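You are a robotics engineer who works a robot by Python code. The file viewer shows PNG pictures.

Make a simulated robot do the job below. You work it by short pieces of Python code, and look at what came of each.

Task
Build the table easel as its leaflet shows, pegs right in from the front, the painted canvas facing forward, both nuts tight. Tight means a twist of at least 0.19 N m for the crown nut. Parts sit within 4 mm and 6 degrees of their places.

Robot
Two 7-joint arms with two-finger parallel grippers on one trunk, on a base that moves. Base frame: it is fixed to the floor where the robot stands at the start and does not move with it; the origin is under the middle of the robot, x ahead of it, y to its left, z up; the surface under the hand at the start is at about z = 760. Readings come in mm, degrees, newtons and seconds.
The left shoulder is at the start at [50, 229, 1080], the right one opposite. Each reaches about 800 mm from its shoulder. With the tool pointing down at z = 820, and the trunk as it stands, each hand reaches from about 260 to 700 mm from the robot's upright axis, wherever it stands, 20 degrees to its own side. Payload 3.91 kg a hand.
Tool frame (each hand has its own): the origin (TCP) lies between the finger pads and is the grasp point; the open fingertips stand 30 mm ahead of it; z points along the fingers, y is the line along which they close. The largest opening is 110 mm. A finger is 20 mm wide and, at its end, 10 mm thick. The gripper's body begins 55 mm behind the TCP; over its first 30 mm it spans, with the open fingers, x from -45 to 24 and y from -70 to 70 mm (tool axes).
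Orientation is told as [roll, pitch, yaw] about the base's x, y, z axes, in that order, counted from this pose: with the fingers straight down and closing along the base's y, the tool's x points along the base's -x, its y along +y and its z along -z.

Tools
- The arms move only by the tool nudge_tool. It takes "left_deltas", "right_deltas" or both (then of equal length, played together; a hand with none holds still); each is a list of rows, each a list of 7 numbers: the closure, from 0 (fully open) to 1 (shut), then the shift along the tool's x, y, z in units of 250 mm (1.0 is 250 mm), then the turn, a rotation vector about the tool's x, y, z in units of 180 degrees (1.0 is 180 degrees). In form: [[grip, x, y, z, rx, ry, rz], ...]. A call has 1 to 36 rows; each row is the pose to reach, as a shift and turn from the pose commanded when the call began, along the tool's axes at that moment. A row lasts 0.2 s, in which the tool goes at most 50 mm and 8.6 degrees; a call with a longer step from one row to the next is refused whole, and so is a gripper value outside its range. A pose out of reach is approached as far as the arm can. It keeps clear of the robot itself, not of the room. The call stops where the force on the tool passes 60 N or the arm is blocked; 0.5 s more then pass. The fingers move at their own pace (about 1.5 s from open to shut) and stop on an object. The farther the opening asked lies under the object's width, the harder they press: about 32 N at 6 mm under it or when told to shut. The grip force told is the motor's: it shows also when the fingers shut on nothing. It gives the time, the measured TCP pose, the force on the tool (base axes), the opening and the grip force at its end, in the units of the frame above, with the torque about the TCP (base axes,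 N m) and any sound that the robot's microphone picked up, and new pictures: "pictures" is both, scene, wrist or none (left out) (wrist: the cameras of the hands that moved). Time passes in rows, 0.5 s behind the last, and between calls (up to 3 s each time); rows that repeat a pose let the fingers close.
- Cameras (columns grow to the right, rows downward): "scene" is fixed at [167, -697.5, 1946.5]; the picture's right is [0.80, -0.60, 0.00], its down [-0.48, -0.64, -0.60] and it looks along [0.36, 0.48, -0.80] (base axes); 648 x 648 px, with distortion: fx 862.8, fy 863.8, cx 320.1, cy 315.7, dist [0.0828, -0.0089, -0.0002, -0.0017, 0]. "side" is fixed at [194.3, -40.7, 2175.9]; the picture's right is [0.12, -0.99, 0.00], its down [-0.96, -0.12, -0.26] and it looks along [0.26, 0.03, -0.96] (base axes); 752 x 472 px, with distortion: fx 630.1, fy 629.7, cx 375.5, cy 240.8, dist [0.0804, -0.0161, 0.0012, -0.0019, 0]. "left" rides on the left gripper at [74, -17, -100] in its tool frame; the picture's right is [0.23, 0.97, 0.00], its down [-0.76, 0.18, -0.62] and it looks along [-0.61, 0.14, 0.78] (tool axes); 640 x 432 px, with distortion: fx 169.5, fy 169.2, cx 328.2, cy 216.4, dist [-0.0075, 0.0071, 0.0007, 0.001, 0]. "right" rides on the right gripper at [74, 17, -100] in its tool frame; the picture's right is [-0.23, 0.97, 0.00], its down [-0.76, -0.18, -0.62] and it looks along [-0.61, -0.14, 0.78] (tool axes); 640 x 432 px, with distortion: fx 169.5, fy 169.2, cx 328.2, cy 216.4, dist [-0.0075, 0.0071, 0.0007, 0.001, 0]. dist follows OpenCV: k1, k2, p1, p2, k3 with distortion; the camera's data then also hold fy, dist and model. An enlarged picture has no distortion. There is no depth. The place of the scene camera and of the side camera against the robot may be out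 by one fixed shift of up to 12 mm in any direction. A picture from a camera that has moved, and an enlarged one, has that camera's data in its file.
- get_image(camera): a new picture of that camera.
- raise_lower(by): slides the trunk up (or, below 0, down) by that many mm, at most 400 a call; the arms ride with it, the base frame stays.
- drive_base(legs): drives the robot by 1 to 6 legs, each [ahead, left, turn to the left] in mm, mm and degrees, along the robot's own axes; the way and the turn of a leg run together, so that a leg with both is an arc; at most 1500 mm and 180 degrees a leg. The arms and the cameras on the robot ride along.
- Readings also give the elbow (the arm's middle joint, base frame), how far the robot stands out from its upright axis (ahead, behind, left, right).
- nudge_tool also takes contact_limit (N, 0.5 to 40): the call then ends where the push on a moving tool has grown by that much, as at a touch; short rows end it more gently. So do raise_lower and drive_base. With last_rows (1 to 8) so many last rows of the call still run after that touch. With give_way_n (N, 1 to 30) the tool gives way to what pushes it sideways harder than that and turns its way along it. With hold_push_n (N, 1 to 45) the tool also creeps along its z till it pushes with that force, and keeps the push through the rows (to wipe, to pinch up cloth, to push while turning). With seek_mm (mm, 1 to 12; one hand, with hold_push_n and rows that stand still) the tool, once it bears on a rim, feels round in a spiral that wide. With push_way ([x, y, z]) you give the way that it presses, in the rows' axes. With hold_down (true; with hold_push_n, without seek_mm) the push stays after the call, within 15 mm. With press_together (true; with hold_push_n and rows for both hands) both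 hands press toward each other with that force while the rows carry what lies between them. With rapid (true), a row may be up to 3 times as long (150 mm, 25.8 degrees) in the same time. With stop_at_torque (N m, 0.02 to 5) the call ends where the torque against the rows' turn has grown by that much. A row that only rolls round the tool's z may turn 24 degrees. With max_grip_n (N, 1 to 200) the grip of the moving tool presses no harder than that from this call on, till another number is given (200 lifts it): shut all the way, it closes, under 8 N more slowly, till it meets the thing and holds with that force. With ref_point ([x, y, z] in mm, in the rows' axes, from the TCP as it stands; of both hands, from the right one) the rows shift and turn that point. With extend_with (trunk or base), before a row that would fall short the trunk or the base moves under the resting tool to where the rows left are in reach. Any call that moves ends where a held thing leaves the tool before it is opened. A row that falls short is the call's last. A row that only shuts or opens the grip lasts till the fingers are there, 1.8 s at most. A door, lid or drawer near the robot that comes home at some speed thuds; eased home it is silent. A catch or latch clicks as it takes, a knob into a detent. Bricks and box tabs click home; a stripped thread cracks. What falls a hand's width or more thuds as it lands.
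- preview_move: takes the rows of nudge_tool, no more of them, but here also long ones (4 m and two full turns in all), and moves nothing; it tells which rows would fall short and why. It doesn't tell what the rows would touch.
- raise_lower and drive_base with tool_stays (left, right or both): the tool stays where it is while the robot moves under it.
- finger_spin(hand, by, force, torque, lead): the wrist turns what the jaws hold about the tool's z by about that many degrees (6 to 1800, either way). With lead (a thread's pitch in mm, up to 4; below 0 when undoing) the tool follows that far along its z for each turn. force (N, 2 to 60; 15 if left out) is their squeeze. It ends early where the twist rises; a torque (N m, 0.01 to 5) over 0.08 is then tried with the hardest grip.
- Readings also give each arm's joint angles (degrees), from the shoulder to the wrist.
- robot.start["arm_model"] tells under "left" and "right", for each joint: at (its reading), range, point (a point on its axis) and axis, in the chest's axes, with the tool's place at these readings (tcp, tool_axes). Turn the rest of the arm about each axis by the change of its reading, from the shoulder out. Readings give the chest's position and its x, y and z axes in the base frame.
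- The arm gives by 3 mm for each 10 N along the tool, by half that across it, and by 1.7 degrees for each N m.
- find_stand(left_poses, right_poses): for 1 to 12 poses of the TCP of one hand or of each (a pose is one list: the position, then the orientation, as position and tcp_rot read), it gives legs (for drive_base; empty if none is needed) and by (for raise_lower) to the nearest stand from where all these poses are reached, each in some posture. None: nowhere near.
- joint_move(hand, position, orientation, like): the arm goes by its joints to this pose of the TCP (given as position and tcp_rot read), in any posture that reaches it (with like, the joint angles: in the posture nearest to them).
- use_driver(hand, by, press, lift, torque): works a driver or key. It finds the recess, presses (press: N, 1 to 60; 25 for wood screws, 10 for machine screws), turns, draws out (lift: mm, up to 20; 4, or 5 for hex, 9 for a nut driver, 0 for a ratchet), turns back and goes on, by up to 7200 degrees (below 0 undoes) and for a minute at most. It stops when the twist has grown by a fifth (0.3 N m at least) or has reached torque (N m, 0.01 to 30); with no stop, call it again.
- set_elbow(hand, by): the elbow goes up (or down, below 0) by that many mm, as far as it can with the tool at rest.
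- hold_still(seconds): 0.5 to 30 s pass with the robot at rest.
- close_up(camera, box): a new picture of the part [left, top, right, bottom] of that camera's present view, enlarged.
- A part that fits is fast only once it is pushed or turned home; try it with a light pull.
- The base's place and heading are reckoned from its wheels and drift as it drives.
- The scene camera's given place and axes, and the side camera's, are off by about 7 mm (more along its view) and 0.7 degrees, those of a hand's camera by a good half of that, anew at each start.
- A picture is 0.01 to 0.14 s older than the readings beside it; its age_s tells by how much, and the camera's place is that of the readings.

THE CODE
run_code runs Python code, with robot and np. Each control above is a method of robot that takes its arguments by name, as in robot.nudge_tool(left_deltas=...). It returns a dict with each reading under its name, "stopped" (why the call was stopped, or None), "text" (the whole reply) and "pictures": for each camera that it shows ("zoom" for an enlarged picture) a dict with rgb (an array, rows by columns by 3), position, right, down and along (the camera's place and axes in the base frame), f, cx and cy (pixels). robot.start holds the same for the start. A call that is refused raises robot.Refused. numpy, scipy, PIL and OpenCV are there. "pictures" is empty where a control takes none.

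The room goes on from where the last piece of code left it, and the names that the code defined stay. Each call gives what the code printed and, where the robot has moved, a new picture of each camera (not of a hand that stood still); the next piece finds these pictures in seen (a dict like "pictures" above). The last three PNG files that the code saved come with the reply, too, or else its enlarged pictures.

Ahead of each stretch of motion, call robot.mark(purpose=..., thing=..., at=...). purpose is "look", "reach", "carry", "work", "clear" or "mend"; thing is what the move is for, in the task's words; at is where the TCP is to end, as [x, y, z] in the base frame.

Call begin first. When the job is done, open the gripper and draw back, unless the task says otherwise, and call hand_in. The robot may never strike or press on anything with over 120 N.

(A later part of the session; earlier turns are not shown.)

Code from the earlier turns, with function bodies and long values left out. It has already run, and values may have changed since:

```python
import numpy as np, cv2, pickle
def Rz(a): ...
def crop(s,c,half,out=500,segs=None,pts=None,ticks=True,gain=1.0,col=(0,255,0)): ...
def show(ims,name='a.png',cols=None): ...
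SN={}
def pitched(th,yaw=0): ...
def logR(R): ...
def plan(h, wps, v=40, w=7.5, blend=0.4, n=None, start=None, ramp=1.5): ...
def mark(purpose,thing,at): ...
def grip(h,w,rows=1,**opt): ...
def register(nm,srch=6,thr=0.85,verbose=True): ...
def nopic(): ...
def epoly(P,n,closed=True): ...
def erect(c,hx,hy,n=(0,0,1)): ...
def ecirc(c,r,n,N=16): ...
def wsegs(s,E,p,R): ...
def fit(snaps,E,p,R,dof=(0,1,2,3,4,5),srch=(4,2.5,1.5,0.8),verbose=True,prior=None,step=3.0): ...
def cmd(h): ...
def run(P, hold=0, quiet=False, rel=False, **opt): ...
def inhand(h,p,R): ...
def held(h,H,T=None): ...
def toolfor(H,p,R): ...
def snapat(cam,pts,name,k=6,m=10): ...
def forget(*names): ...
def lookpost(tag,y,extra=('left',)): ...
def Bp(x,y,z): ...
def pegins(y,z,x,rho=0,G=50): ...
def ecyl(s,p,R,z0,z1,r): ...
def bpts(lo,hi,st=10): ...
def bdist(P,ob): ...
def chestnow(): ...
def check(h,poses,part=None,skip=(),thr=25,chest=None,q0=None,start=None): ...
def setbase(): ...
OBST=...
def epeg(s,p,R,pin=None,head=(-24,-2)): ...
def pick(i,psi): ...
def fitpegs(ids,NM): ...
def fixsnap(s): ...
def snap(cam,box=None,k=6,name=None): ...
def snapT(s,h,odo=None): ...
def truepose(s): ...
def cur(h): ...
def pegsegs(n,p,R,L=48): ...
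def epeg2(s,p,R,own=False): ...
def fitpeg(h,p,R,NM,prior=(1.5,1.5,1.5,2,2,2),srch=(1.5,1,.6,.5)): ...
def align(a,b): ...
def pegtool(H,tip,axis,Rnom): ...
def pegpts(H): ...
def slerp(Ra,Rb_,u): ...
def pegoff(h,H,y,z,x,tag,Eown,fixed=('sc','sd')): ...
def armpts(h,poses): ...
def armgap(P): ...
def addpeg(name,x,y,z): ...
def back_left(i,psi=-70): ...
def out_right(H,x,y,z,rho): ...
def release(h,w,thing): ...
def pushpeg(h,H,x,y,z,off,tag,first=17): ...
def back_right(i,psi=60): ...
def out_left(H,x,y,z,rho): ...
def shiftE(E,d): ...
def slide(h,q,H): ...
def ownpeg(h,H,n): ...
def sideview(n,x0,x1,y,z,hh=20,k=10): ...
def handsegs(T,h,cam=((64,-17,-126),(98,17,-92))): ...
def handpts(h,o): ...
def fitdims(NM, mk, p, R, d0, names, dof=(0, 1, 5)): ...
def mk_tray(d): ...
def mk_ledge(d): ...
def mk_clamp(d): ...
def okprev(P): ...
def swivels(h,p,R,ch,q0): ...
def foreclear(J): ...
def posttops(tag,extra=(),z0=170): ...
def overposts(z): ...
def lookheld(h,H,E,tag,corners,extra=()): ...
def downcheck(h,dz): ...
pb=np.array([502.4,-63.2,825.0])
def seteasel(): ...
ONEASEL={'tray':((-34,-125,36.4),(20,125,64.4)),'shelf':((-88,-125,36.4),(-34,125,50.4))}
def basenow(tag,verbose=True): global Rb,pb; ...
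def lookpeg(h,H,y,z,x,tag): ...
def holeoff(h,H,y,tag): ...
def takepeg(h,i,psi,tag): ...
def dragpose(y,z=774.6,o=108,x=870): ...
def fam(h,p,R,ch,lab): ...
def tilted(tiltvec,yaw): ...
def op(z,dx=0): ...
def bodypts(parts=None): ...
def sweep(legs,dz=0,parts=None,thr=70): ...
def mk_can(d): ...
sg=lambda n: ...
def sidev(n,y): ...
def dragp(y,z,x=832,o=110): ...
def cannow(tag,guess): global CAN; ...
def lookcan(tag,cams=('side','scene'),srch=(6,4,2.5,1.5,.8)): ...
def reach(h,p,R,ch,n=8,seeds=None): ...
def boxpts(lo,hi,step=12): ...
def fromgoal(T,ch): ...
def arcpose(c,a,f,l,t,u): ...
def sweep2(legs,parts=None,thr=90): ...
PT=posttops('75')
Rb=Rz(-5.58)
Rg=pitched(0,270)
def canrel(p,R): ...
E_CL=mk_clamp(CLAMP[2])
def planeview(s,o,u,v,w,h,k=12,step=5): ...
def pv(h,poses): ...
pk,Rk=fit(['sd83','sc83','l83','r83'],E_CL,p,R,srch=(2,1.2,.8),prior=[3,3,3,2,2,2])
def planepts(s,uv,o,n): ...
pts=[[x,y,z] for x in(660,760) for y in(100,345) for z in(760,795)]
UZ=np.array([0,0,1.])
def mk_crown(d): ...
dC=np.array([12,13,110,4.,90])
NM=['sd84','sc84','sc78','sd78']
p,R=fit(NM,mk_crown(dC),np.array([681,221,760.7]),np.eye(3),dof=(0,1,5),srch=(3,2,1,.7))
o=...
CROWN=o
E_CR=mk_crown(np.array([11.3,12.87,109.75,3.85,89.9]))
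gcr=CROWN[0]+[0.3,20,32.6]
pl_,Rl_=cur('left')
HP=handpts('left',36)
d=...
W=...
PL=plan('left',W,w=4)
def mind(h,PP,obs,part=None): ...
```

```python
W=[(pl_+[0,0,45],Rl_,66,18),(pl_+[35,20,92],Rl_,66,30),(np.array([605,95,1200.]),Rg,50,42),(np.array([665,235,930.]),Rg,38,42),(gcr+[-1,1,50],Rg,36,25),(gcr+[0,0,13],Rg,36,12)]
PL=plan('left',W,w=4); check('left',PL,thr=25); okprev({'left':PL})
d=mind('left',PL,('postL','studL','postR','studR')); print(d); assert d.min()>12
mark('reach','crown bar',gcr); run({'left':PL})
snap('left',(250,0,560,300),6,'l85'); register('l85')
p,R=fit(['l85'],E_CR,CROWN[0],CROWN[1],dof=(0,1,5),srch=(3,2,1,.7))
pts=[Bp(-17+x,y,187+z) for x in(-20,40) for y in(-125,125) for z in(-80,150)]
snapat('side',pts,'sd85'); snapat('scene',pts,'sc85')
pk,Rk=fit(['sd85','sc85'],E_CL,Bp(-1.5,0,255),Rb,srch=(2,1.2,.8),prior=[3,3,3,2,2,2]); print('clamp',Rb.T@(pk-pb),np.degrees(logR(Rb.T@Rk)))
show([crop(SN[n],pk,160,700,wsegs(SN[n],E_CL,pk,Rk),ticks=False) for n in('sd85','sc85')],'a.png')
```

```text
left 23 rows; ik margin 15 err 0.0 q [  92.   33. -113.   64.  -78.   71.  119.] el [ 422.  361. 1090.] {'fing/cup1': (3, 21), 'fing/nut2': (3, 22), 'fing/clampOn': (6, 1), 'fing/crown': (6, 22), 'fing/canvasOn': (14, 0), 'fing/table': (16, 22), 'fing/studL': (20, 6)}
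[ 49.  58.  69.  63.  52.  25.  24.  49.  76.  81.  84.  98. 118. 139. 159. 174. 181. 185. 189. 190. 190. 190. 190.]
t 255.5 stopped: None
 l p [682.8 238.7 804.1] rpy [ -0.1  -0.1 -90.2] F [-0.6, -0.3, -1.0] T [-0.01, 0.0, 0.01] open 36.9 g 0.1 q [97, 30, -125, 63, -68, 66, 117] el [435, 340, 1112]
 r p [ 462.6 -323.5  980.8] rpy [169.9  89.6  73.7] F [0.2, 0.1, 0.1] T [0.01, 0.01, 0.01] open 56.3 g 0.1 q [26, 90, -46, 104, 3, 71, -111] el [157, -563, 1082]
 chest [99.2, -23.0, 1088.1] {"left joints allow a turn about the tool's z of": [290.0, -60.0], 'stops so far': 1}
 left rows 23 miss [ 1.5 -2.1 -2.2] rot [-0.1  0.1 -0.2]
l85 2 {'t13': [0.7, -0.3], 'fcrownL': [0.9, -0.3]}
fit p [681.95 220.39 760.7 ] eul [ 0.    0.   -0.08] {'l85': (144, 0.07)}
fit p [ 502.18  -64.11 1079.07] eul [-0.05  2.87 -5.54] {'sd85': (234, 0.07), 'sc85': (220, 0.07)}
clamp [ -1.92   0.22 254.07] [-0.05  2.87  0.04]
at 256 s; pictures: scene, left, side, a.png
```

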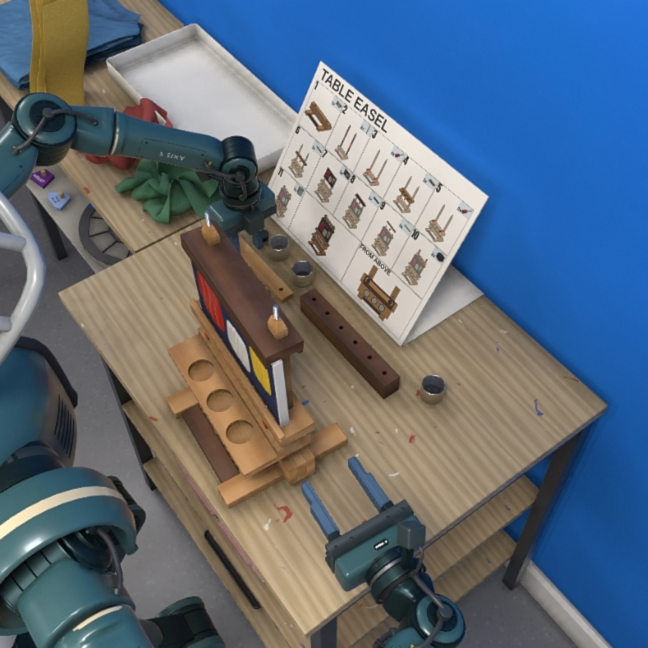

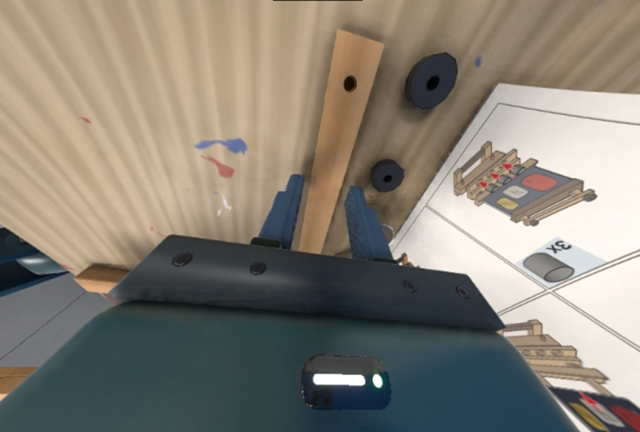

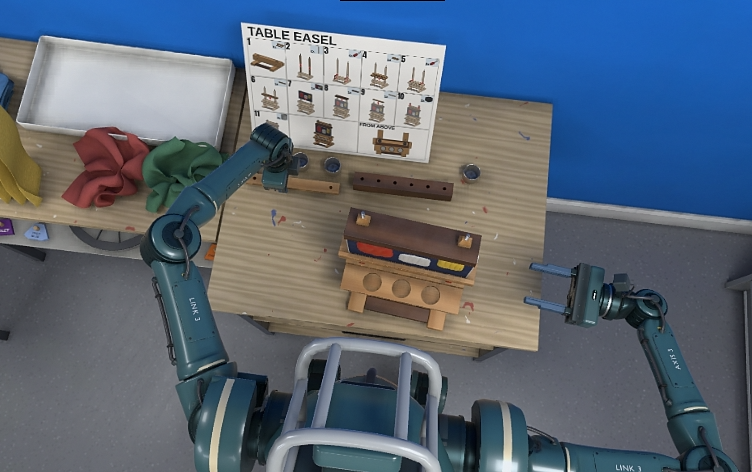

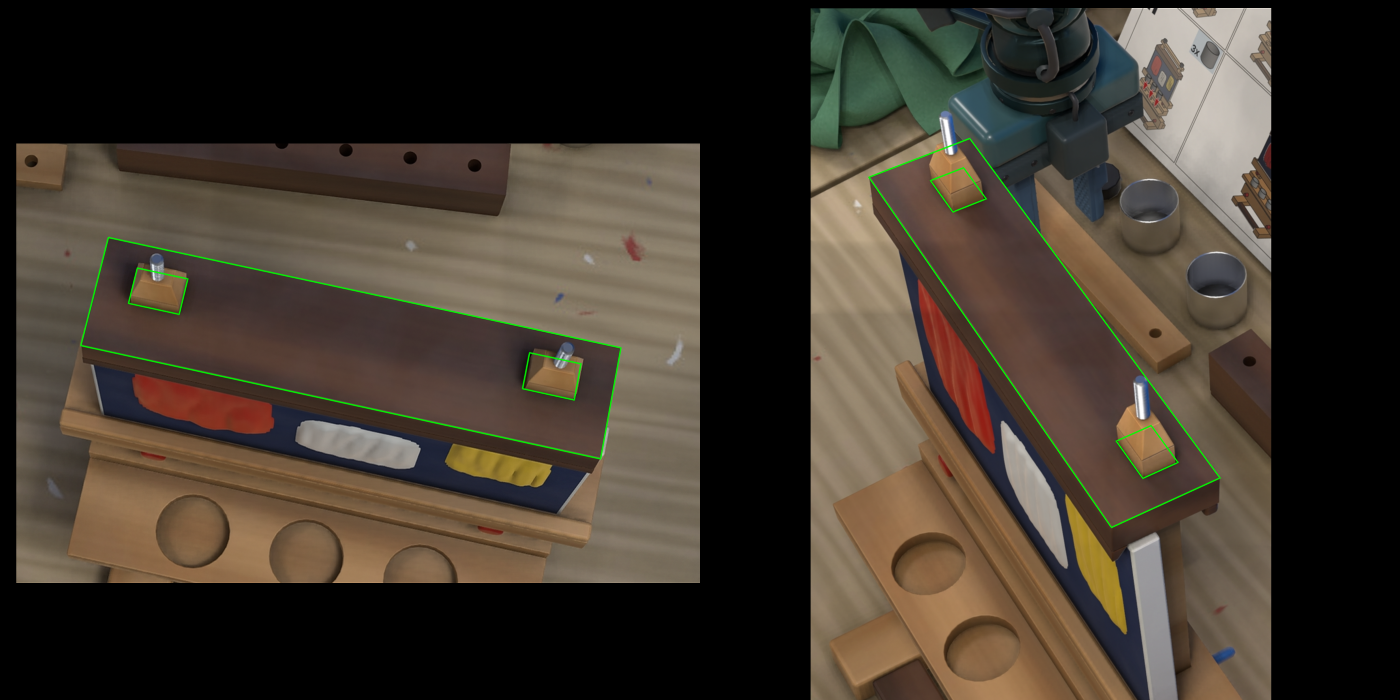

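```python
pl_,Rl_=cur('left')
PL=plan('left',[(np.array([681.9,240.3,793.6]),Rg,36,5)],w=2)
run({'left':PL},rel=True,quiet=True); grip('left',0)
pts=[[x,y,z] for x in(660,700) for y in(100,345) for z in(760,775)]
snapat('side',pts,'sd86'); snapat('scene',pts,'sc86'); snap('left',(250,0,460,260),6,'l86')
p,R=fit(['sd86','sc86'],E_CR,CROWN[0],CROWN[1],dof=(0,1,5),srch=(2,1,.7)); HR=inhand('left',p,R); print(HR)
p2,R2=fit(['l86'],E_CR,p,R,dof=(0,1,5),srch=(2,1,.7)); print(inhand('left',p2,R2)[0])
def studs(tag,z0=2,z1=21,zs=1130.2,extra=()):
    pts=[Bp(x,y,z) for x in(-20,20) for y in(-110,110) for z in(280,345)]
    snapat('scene',pts,'sc'+tag); snapat('side',pts,'sd'+tag); NM=['sc'+tag,'sd'+tag]+list(extra); out={}
    for y in(90,-90):
        p,R=PT[y]
        for sr in(2,1,.6):
            E={n:ecyl(SN[n],p,R,z0,z1,2.9)+(erect((0,0,-14),8,11) if z0<5 else []) for n in NM}
            p,R=fit(NM,E,p,R,dof=(0,1),srch=(sr,),prior=[5,5,1,.5,.5,.5],verbose=sr<1,step=1)
        out[y]=(p,R); print(y,'stud in easel frame',Rb.T@(p-pb),'moved',p-PT[y][0])
    show([crop(SN[n],out[y][0]+[0,0,8],25,350,wsegs(SN[n],ecyl(SN[n],*out[y],z0,z1,2.9)+ecirc((0,0,22),2.3,UZ),*out[y]),ticks=False) for n in NM[:2] for y in(90,-90)],'a.png')
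    return out
PT=studs('87')
```

```text
t 257.5 stopped: None
 l p [682.3 242.  794.3] rpy [  0.1  -0.3 -89.7] F [0.1, 0.1, -0.2] T [0.03, -0.03, 0.01] open 25.0 g 32.2 q [96, 30, -125, 63, -69, 64, 117] el [430, 342, 1105]
 r p [ 462.6 -323.5  980.8] rpy [169.9  89.6  73.7] F [0.4, -0.3, 0.2] T [0.01, 0.01, 0.01] open 56.3 g 0.0 q [26, 90, -46, 104, 3, 71, -111] el [157, -563, 1082]
 chest [99.1, -23.0, 1088.1] {'left_mean force': [-0.04, -0.14, 0.3], 'right_mean force': [-0.16, 0.25, 0.04], "left joints allow a turn about the tool's z of": [290.0, -60.0], 'stops so far': 1}
fit p [680.77 220.81 760.7 ] eul [0.   0.   0.07] {'sd86': (173, 0.1), 'sc86': (134, 0.08)}
(array([-20.49,  -1.35,  33.27]), array([[-0.  ,  1.  , -0.01],
       [ 1.  ,  0.  ,  0.  ],
       [ 0.  , -0.01, -1.  ]]))
fit p [681.93 221.08 760.7 ] eul [0.   0.   0.02] {'l86': (123, 0.08)}
[-20.22  -0.19  33.27]
fit p [ 511.61   24.87 1130.14] eul [ 0.04 -0.4  -5.56] {'sc87': (109, 0.06), 'sd87': (113, 0.15)}
90 stud in easel frame [ -1.19  89.69 305.14] moved [0.04 0.06 0.  ]
fit p [ 494.3  -153.96 1130.28] eul [ 0.01 -0.42 -5.56] {'sc87': (106, 0.06), 'sd87': (114, 0.18)}
-90 stud in easel frame [ -1.03 -89.97 305.28] moved [ 0.05 -0.04  0.  ]
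at 258 s; pictures: scene, left, side, a.png
```

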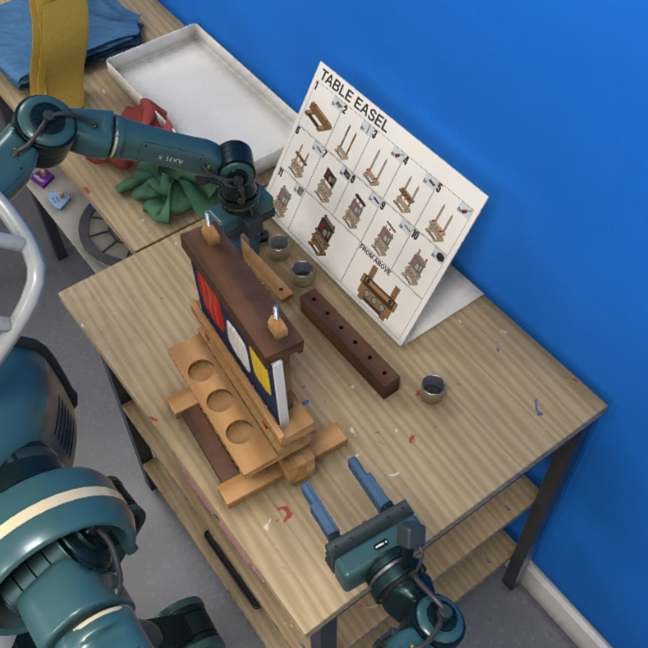

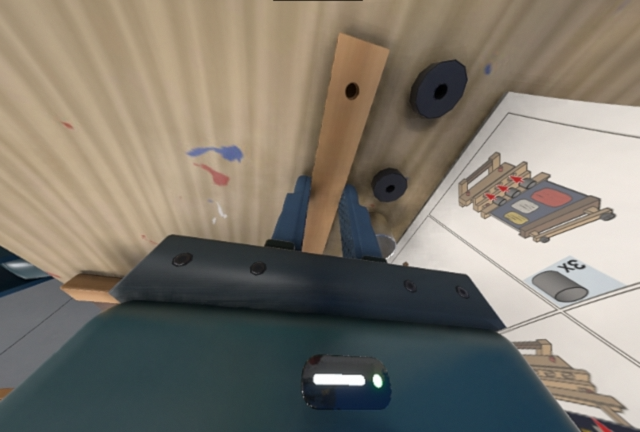

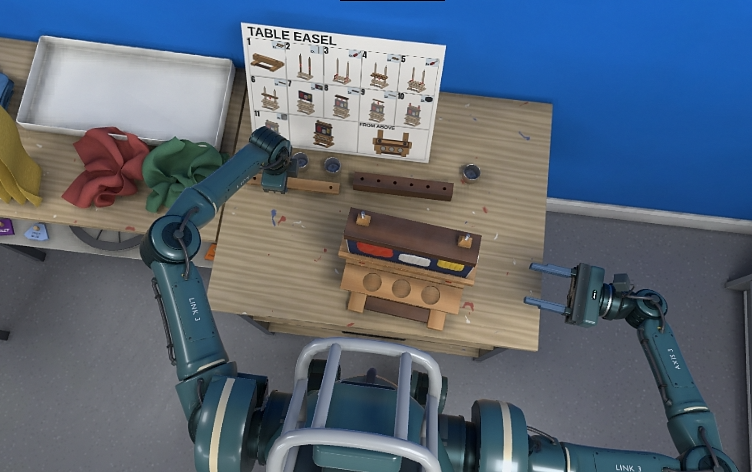

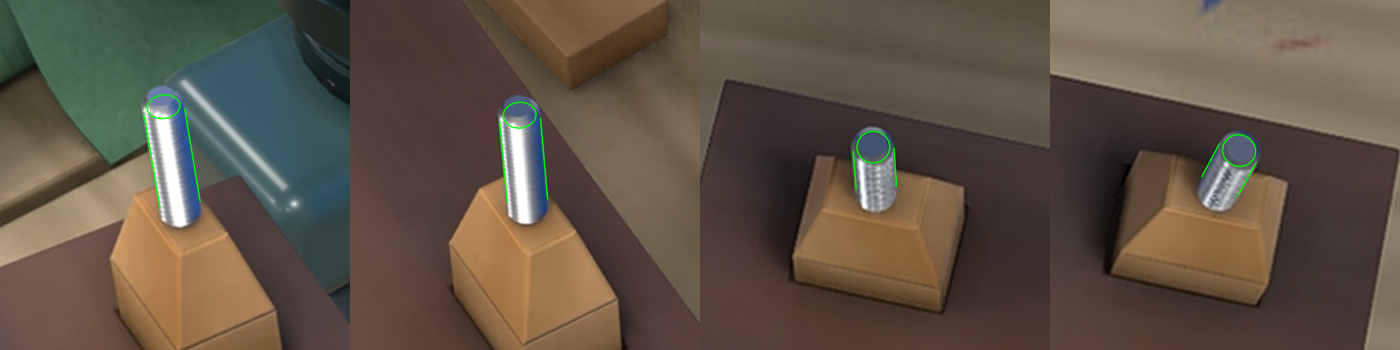

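```python
HR=inhand('left',p2,R2); del OBST['crown']
RP=boxpts((-12.9,-110,0),(12.9,110,12),8)@HR[1].T+HR[0]
p0,R0_=cur('left'); ZH=1160.5
Ta=toolfor(HR,np.array([590,205,1182.]),Rz(-2)); Tb=toolfor(HR,op(ZH+24)[0]+[10,50,0],op(0)[1]); Tc_=toolfor(HR,*op(ZH))
PL=plan('left',[(p0+[-3,0,60],R0_,0,22),(Ta[0],Ta[1],0,42),(Tb[0],Tb[1],0,32),(Tc_[0],Tc_[1],0,14)],w=4)
check('left',PL,RP,thr=30); okprev({'left':PL})
d=mind('left',PL,('postL','studL','postR','studR','clampOn'),RP); print(d); assert d[:-4].min()>15
mark('carry','crown bar',Tc_[0]); run({'left':PL})
RC=[(x,y,z) for x in(-25,25) for y in(-115,115) for z in(-35,12)]
p,R=lookheld('left',HR,E_CR,'88',RC)
snap('left',(270,0,430,160),6,'l88')
show([crop(SN['l88'],Bp(-1,90,335),35,500,wsegs(SN['l88'],E_CR,*held('left',HR))+wsegs(SN['l88'],ecirc((0,0,24),2.3,UZ),*PT[90]),ticks=False)]+[crop(SN[n],Bp(-1,-90,335),35,500,wsegs(SN[n],E_CR,p,R),ticks=False) for n in('sd88','sc88')],'b.png')
```

```text
left 24 rows; ik margin 12 err 0.0 q [ 145.    3. -114.   70.  -33.   95.  143.] el [ 337.  202. 1337.] {'part/table': (4, 0), 'fing/table': (7, 0), 'part/studL': (8, 23), 'part/studR': (8, 23), 'fing/cup1': (14, 0), 'part/cup2': (15, 0), 'part/cup1': (17, 0), 'part/nut1': (19, 0), 'part/nut2': (19, 0), 'fing/nut2': (21, 0), 'part/apron': (28, 0)}
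[171. 167. 163. 158. 148. 138. 129. 120.  96.  82.  72.  69.  59.  43.  38.  33.  31.  31.  31.  26.  20.  15.   9.   8.]
t 262.7 stopped: None
 l p [ 503.4  -46.7 1193.3] rpy [  0.4  -0.6 -95.2] F [0.1, 0.4, -0.3] T [0.0, -0.03, 0.01] open 25.0 g 31.4 q [140, 5, -105, 70, -41, 98, 148] el [359, 209, 1323]
 r p [ 462.6 -323.5  980.8] rpy [169.9  89.6  73.7] F [-0.1, 0.4, 0.1] T [-0.03, 0.04, 0.01] open 56.3 g 0.0 q [26, 90, -46, 104, 2, 71, -111] el [157, -563, 1084]
 chest [98.1, -21.8, 1090.0] {"left joints allow a turn about the tool's z of": [330.0, -50.0], 'stops so far': 1}
 left rows 24 miss [-1.5 -2.5 -0.3] rot [-0.3 -0.2  0.1]
pred [ 501.6  -67.2 1160.2] [-0.26 -0.21 -5.45]
fit p [ 501.93  -66.18 1160.07] eul [ 0.46  0.05 -5.23] {'sd88': (146, 0.07), 'sc88': (149, 0.05)}
 post 90 in part frame [1.34 1.55]
 post -90 in part frame [0.39 1.9 ]
at 263 s; pictures: scene, left, side, a.png, b.png
```

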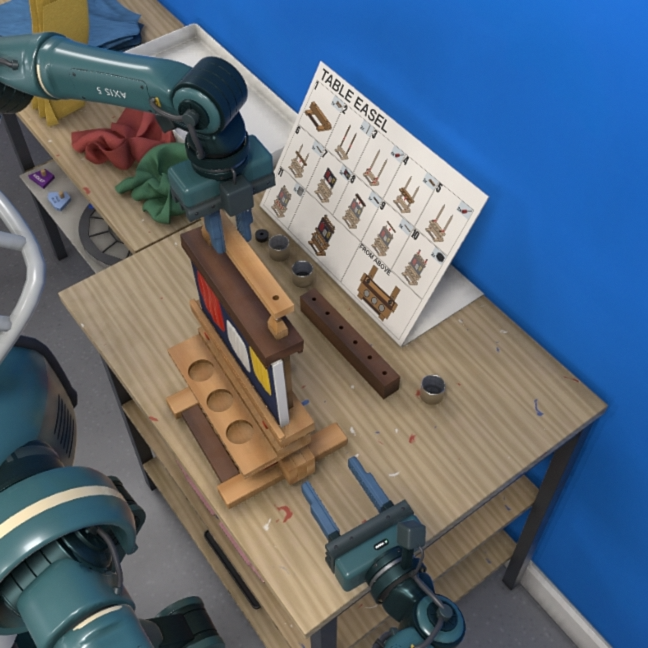

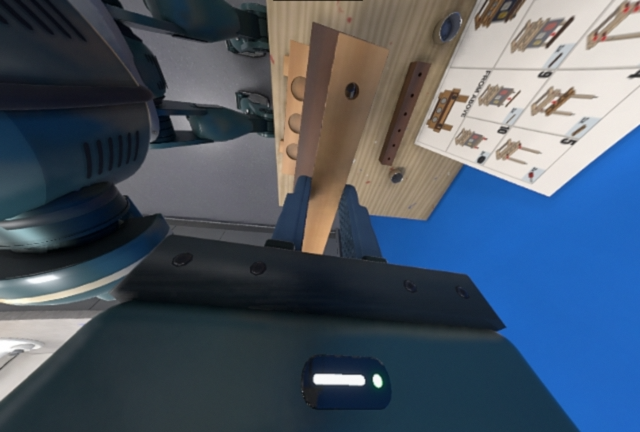

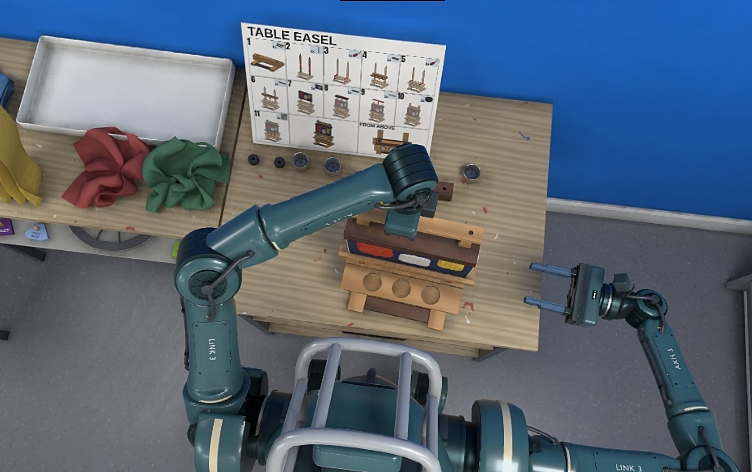

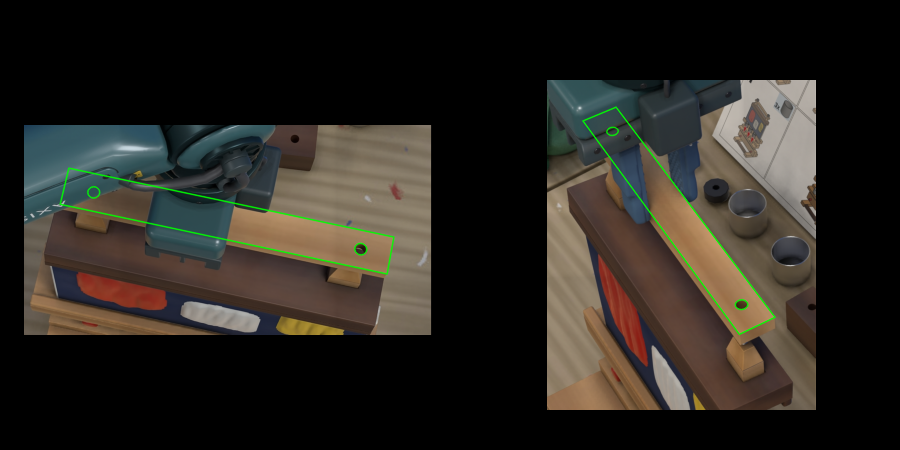

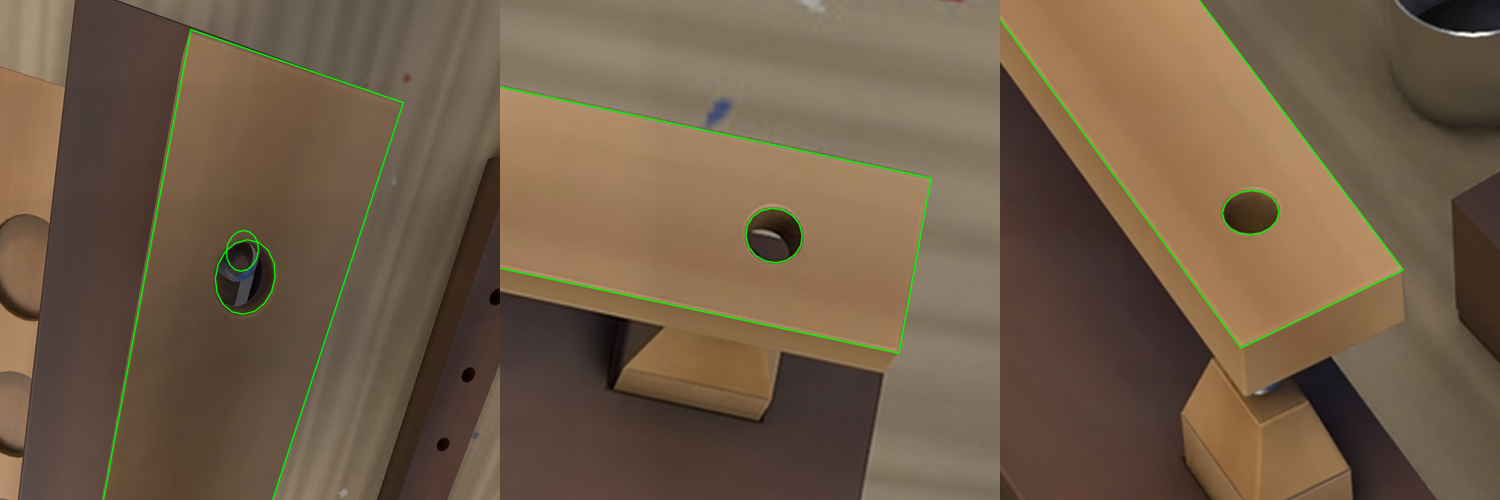

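```python
pl_,Rl_=cur('left'); dv=Rb@[0.55,1.7,0]; Rn=Rz(-0.2)@Rl_
PL=plan('left',[(pl_+dv+[0,0,-2.5],Rn,0,1.5),(pl_+dv+[0,0,-9],Rn,0,2),(pl_+dv+Rb@[0.15,0,0]+[0,0,-25],Rn,0,5),(pl_+dv+Rb@[0.2,0,0]+[0,0,-31],Rn,0,2)],w=2,blend=0.1); print(len(PL))
mark('carry','crown bar',pl_+dv+[0,0,-30]); run({'left':PL},rel=True,contact_limit=3.5)
p,R=lookheld('left',HR,E_CR,'89',RC)
snap('right',(250,0,380,130),6,'r89'); snap('left',(270,0,430,160),6,'l89')
show([crop(SN['l89'],Bp(-1,90,320),35,500,ticks=False)]+[crop(SN[n],Bp(-1,-90,315),35,500,wsegs(SN[n],E_CR,p,R),ticks=False) for n in('sd89','sc89')],'b.png')
```

```text
13
t 265.7 stopped: stopped in row 12 (left hand): the force on the tool changed by as much as was asked; the commanded pose now lies on the row's line, as far along as the tool got
 l p [ 504.1  -43.  1163.9] rpy [  0.4  -0.6 -95.2] F [-0.3, -0.1, -1.2] T [0.08, -0.04, -0.01] open 25.0 g 32.4 q [138, 6, -106, 76, -42, 94, 149] el [366, 218, 1317]
 r p [ 462.6 -323.5  980.8] rpy [169.9  89.6  73.7] F [-0.1, -0.1, -0.2] T [0.0, 0.01, -0.01] open 56.3 g 0.1 q [26, 90, -46, 104, 2, 71, -111] el [157, -563, 1084]
 chest [98.1, -21.8, 1090.0] {"left joints allow a turn about the tool's z of": [330.0, -50.0], 'stops so far': 1, 'stopped in row 12 (left hand)': "the force on the tool changed by as much as was asked; the commanded pose now lies on the row's line, as far along as the tool got"}
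 left rows 13 miss [-0.5  2.1  2.6] rot [-0.  -0.   0.2]
pred [ 502.3  -63.5 1130.8] [-0.26 -0.21 -5.45]
fit p [ 501.34  -63.39 1133.03] eul [ 0.97 -6.37 -4.19] {'sd89': (156, 0.33), 'sc89': (130, 0.37)}
 post 90 in part frame [ 3.76 -1.25]
 post -90 in part frame [-0.41 -0.83]
at 266 s; pictures: scene, left, side, a.png, b.png
```

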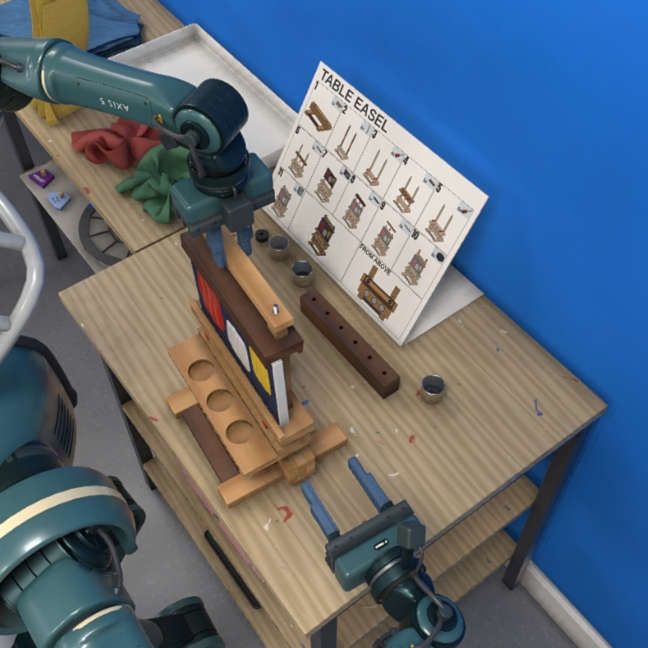

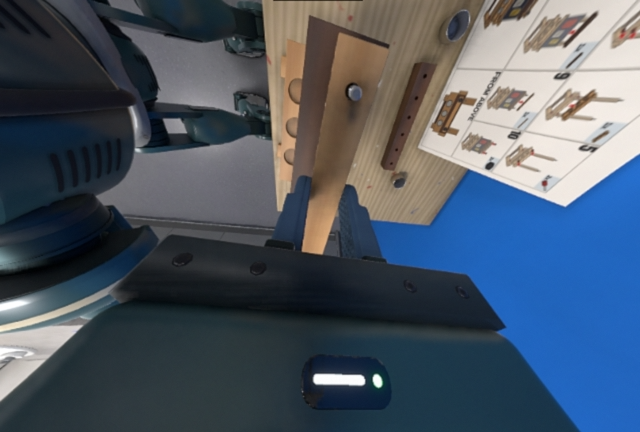

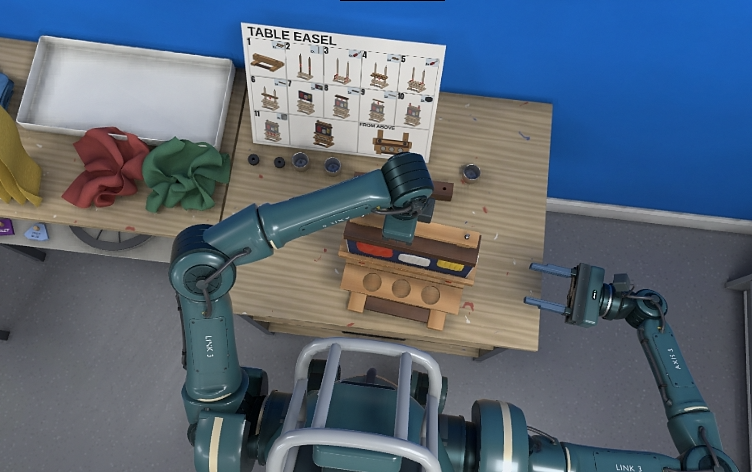

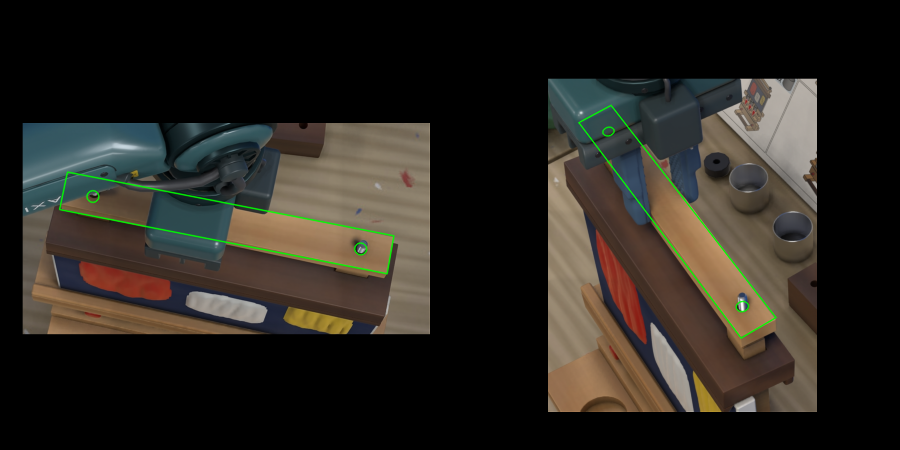

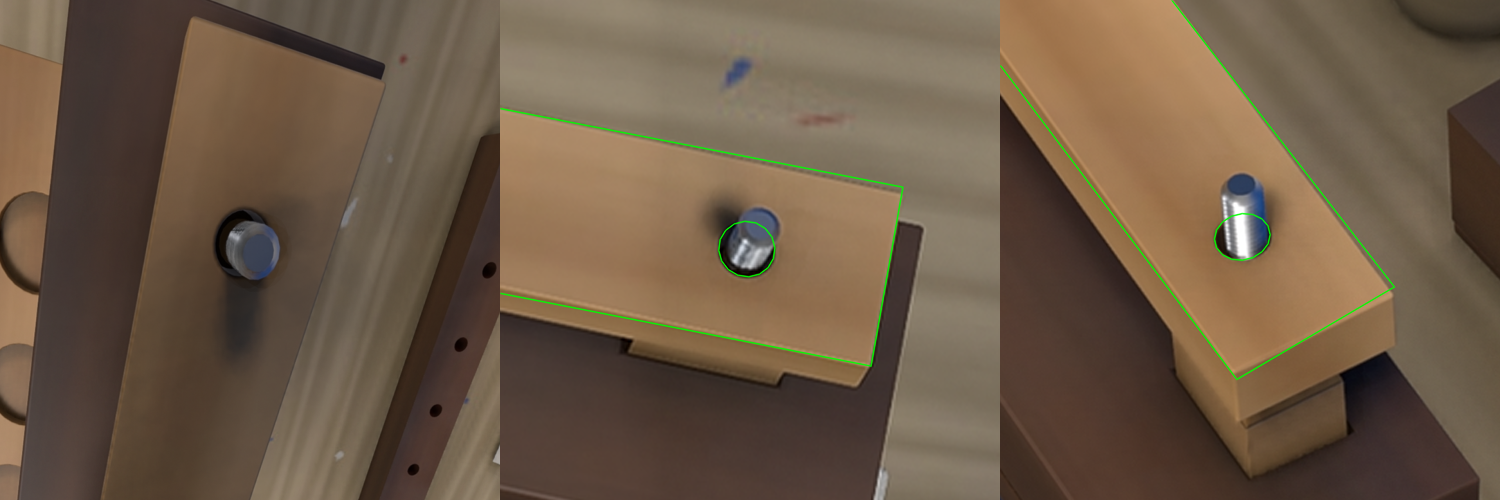

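```python
pts=[[x,y,z] for x in(705,750) for y in(235,345) for z in(760,780)]
snapat('side',pts,'sd90'); 
ims=[]
for c in([727.4,320.5,770],[727.4,259.2,770]):
    ims+=[crop(SN[n],np.array(c),24,350,ticks=False) for n in('sd90','sc78','l78','l85')]
ims=[np.clip(255*(np.asarray(i)/255.)**0.55,0,255).astype(np.uint8) for i in ims]
show(ims,'a.png',4)
ims=[planeview(SN[n],np.array([727.4,y,768.]),np.array([1.,0,0]),UZ,24,14,k=14) for n in('r76','r79') for y in(320.5,259.2)]
show(ims,'b.png',2)
```

```text
at 266 s; pictures: a.png, b.png
```

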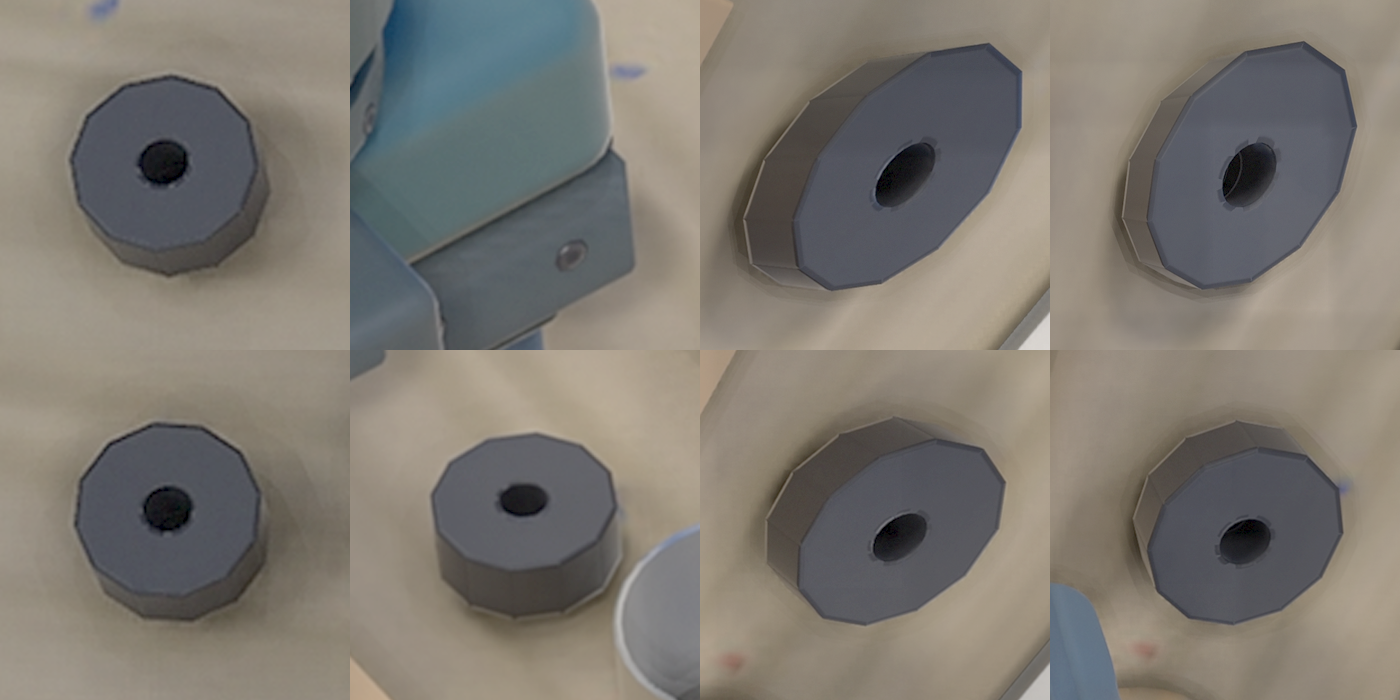

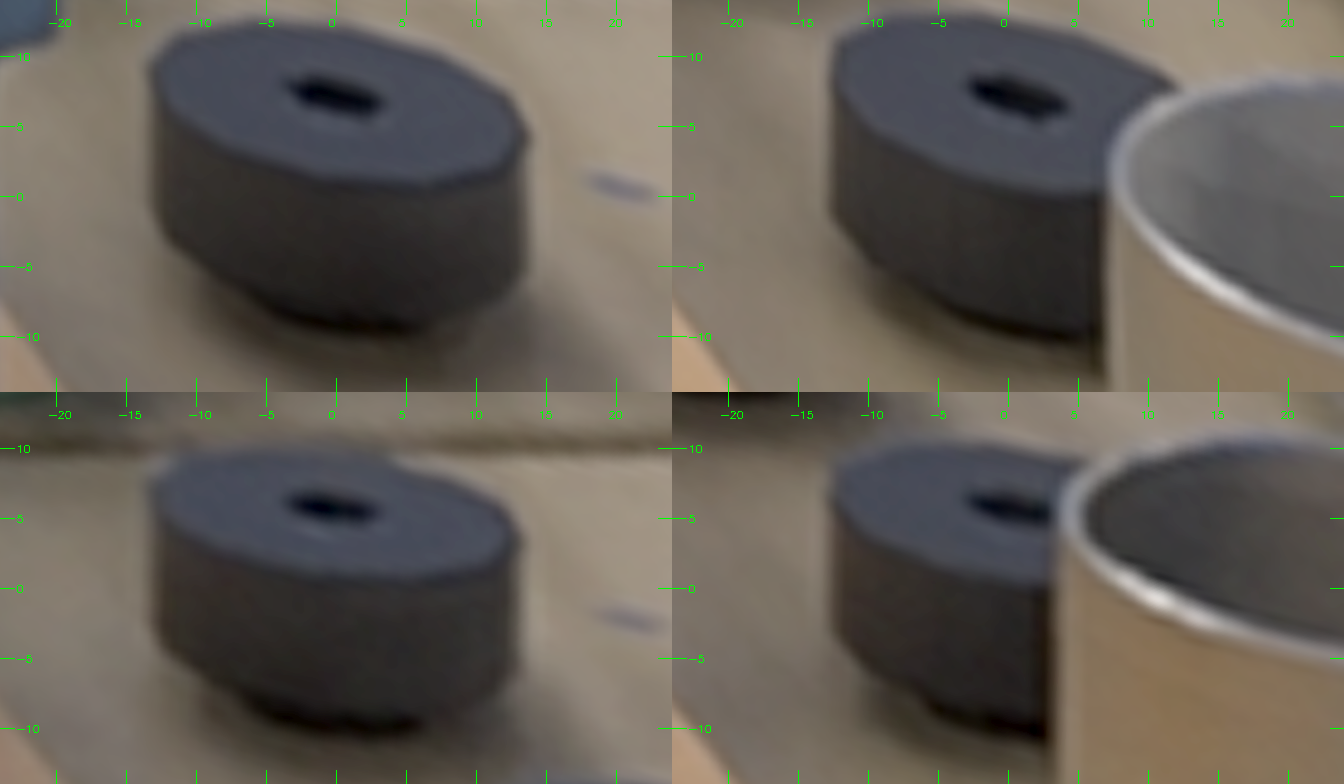

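```python
def mk_nut(d):
    a=np.radians(15+30*np.arange(12)); r=d[1]/np.cos(np.radians(15))
    return epoly(np.c_[r*np.cos(a),r*np.sin(a),np.full(12,d[0])],UZ)+ecirc((0,0,d[0]),d[2],UZ)
dN=np.array([14,12.6,3.2]); NUT=[]
for c,NM in(([727.4,320.5,760.7],['sd90','sc79','sd84']),([727.4,259.2,760.7],['sd90','sc78','sc79'])):
    res=[]
    for a in(0,10,20):
        p,R=fit(NM,mk_nut(dN),np.array(c),Rz(a),dof=(0,1,5),srch=(1.5,1,.6,.4),step=1,verbose=False); res.append((p.round(2),np.degrees(logR(R))[2].round(1)))
    print(res); NUT.append((p,R))
for i in(0,1):
    for n in('l78','l85','l86'):
        p,R=fit([n],mk_nut(dN),NUT[i][0]+[.8,0,0],NUT[i][1],dof=(0,1,5),srch=(2,1.5,1,.6,.4),step=1)
show([crop(SN[n],NUT[i][0]+[0,0,12],20,350,wsegs(SN[n],mk_nut(dN),*NUT[i]),ticks=False) for i in(0,1) for n in('sd90','sc79','l85')],'a.png',3)
```

```text
[(array([727.3 , 321.22, 760.7 ]), np.float64(-9.1)), (array([727.3 , 321.22, 760.7 ]), np.float64(19.2)), (array([727.29, 321.21, 760.7 ]), np.float64(20.4))]
[(array([727.68, 259.48, 760.7 ]), np.float64(3.0)), (array([727.68, 259.48, 760.7 ]), np.float64(3.0)), (array([727.68, 259.46, 760.7 ]), np.float64(31.9))]
fit p [727.32 320.44 760.7 ] eul [ 0.    0.   19.52] {'l78': (88, 0.12)}
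fit p [728.2 320.7 760.7] eul [ 0.    0.   19.99] {'l85': (88, 0.05)}
fit p [728.26 321.41 760.7 ] eul [ 0.    0.   20.45] {'l86': (70, 0.07)}
fit p [727.82 259.49 760.7 ] eul [ 0.    0.   35.27] {'l78': (88, 0.13)}
fit p [728.69 259.44 760.7 ] eul [ 0.    0.   32.88] {'l85': (88, 0.07)}
fit p [728.7  260.15 760.7 ] eul [ 0.    0.   32.73] {'l86': (88, 0.08)}
at 266 s; pictures: a.png
```

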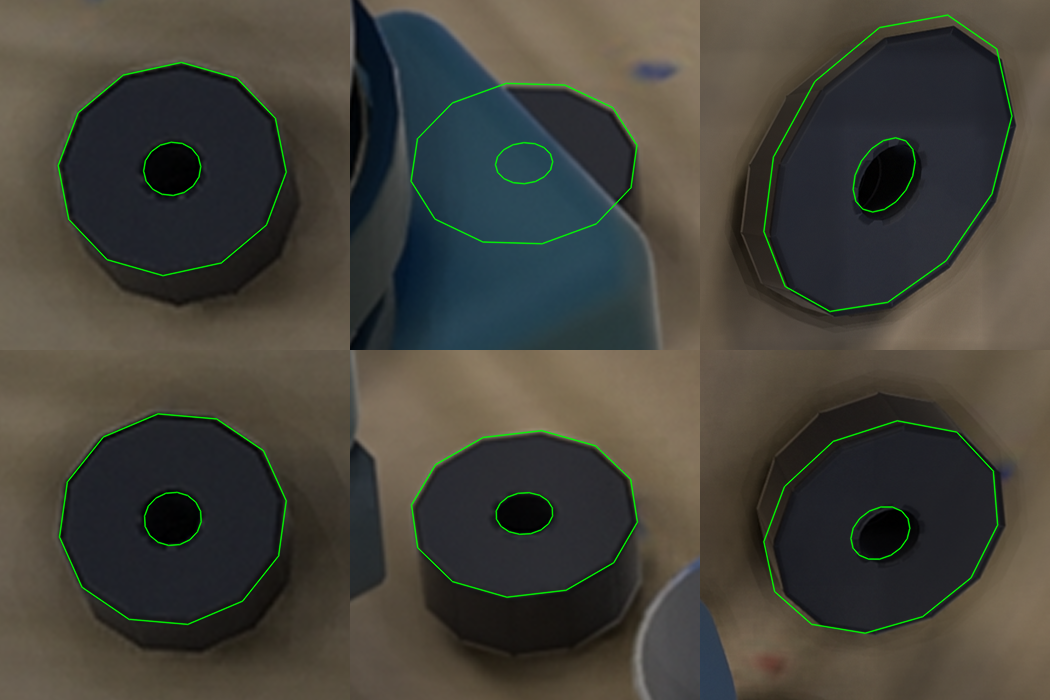

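```python
ONEASEL['crownOn']=((-14.5,-110,305),(12,110,317.5)); seteasel()
E_NUT=mk_nut(dN)
release('left',40,'crown bar')
pl_,Rl_=cur('left'); Rn2=pitched(0,273); gn2=NUT[1][0]+[0.8,0.3,33]
W=[(pl_+[0,0,22],Rl_,40,14),(pl_+[35,15,48],Rl_,40,28),(np.array([615,110,1200.]),Rg,40,42),(np.array([700,250,930.]),Rn2,40,42),(gn2+[-3,0,50],Rn2,40,25),(gn2+[0,0,15],Rn2,40,12)]
PL=plan('left',W,w=4); check('left',PL,thr=25); okprev({'left':PL})
d=mind('left',PL,('postL','studL','postR','studR','leaflet')); print(d); assert d.min()>12
mark('reach','nut',gn2); run({'left':PL})
snap('left',(270,110,400,230),6,'l91')
p,R=fit(['l91'],E_NUT,NUT[1][0]+[.8,.3,0],NUT[1][1],dof=(0,1,5),srch=(3,2,1.5,1,.6,.4),step=1); print('nut in hand',inhand('left',p,R)[0])
pts=[Bp(x,y,z) for x in(-20,20) for y in(-115,115) for z in(280,345)]
snapat('side',pts,'sd91'); snapat('scene',pts,'sc91')
pr_,Rr_=fit(['sd91','sc91'],E_CR,*op(1130.5),srch=(1.5,1,.7),prior=[3,3,3,1,1,1]); print('crown',Rb.T@(pr_-pb),np.degrees(logR(Rb.T@Rr_)))
show([crop(SN['l91'],p+[0,0,14],30,450,wsegs(SN['l91'],E_NUT,p,R),ticks=False)]+[crop(SN[n],pr_,130,500,wsegs(SN[n],E_CR,pr_,Rr_),ticks=False) for n in('sd91','sc91')],'a.png')
```

```text
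released left 40.0 [0.7, 0.4, 0.2] []
left 22 rows; ik margin 14 err 0.0 q [  88.   24. -111.   40.  -74.   75.  108.] el [ 442.  314. 1072.] {'fing/crownOn': (6, 0), 'fing/nut2': (6, 21), 'fing/leaflet': (15, 21), 'fing/lfoot': (17, 21), 'fing/table': (18, 21), 'fing/cup1': (21, 21)}
[ 50.  53.  50.  39.  30.  46.  77. 100. 100. 107. 124. 146. 151. 124.  99.  78.  60.  42.  30.  23.  17.  15.]
t 271.2 stopped: None
 l p [732.2 259.6 811.9] rpy [ -0.3   0.3 -87.1] F [0.0, 0.9, -0.1] T [0.02, -0.01, 0.02] open 40.0 g 0.0 q [91, 22, -122, 38, -64, 72, 106] el [450, 296, 1084]
 r p [ 462.7 -323.5  980.8] rpy [170.9  89.5  74.7] F [-0.7, 0.3, -0.5] T [0.02, 0.01, 0.01] open 56.3 g 0.1 q [26, 90, -46, 104, 3, 71, -111] el [157, -560, 1083]
 chest [98.5, -22.1, 1088.8] {"left joints allow a turn about the tool's z of": [280.0, -70.0], 'stops so far': 1}
 left rows 22 miss [ 3.7 -0.2  3.2] rot [ 0.3  0.3 -0.1]
fit p [729.43 260.3  760.7 ] eul [ 0.   0.  33.2] {'l91': (87, 0.05)}
nut in hand [-0.11 -1.94 50.56]
fit p [ 502.11  -63.74 1130.8 ] eul [-0.   -0.28 -5.39] {'sd91': (191, 0.05), 'sc91': (193, 0.06)}
crown [ -2.03   0.58 305.8 ] [-0.   -0.28  0.19]
at 271 s; pictures: scene, left, side, a.png
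```

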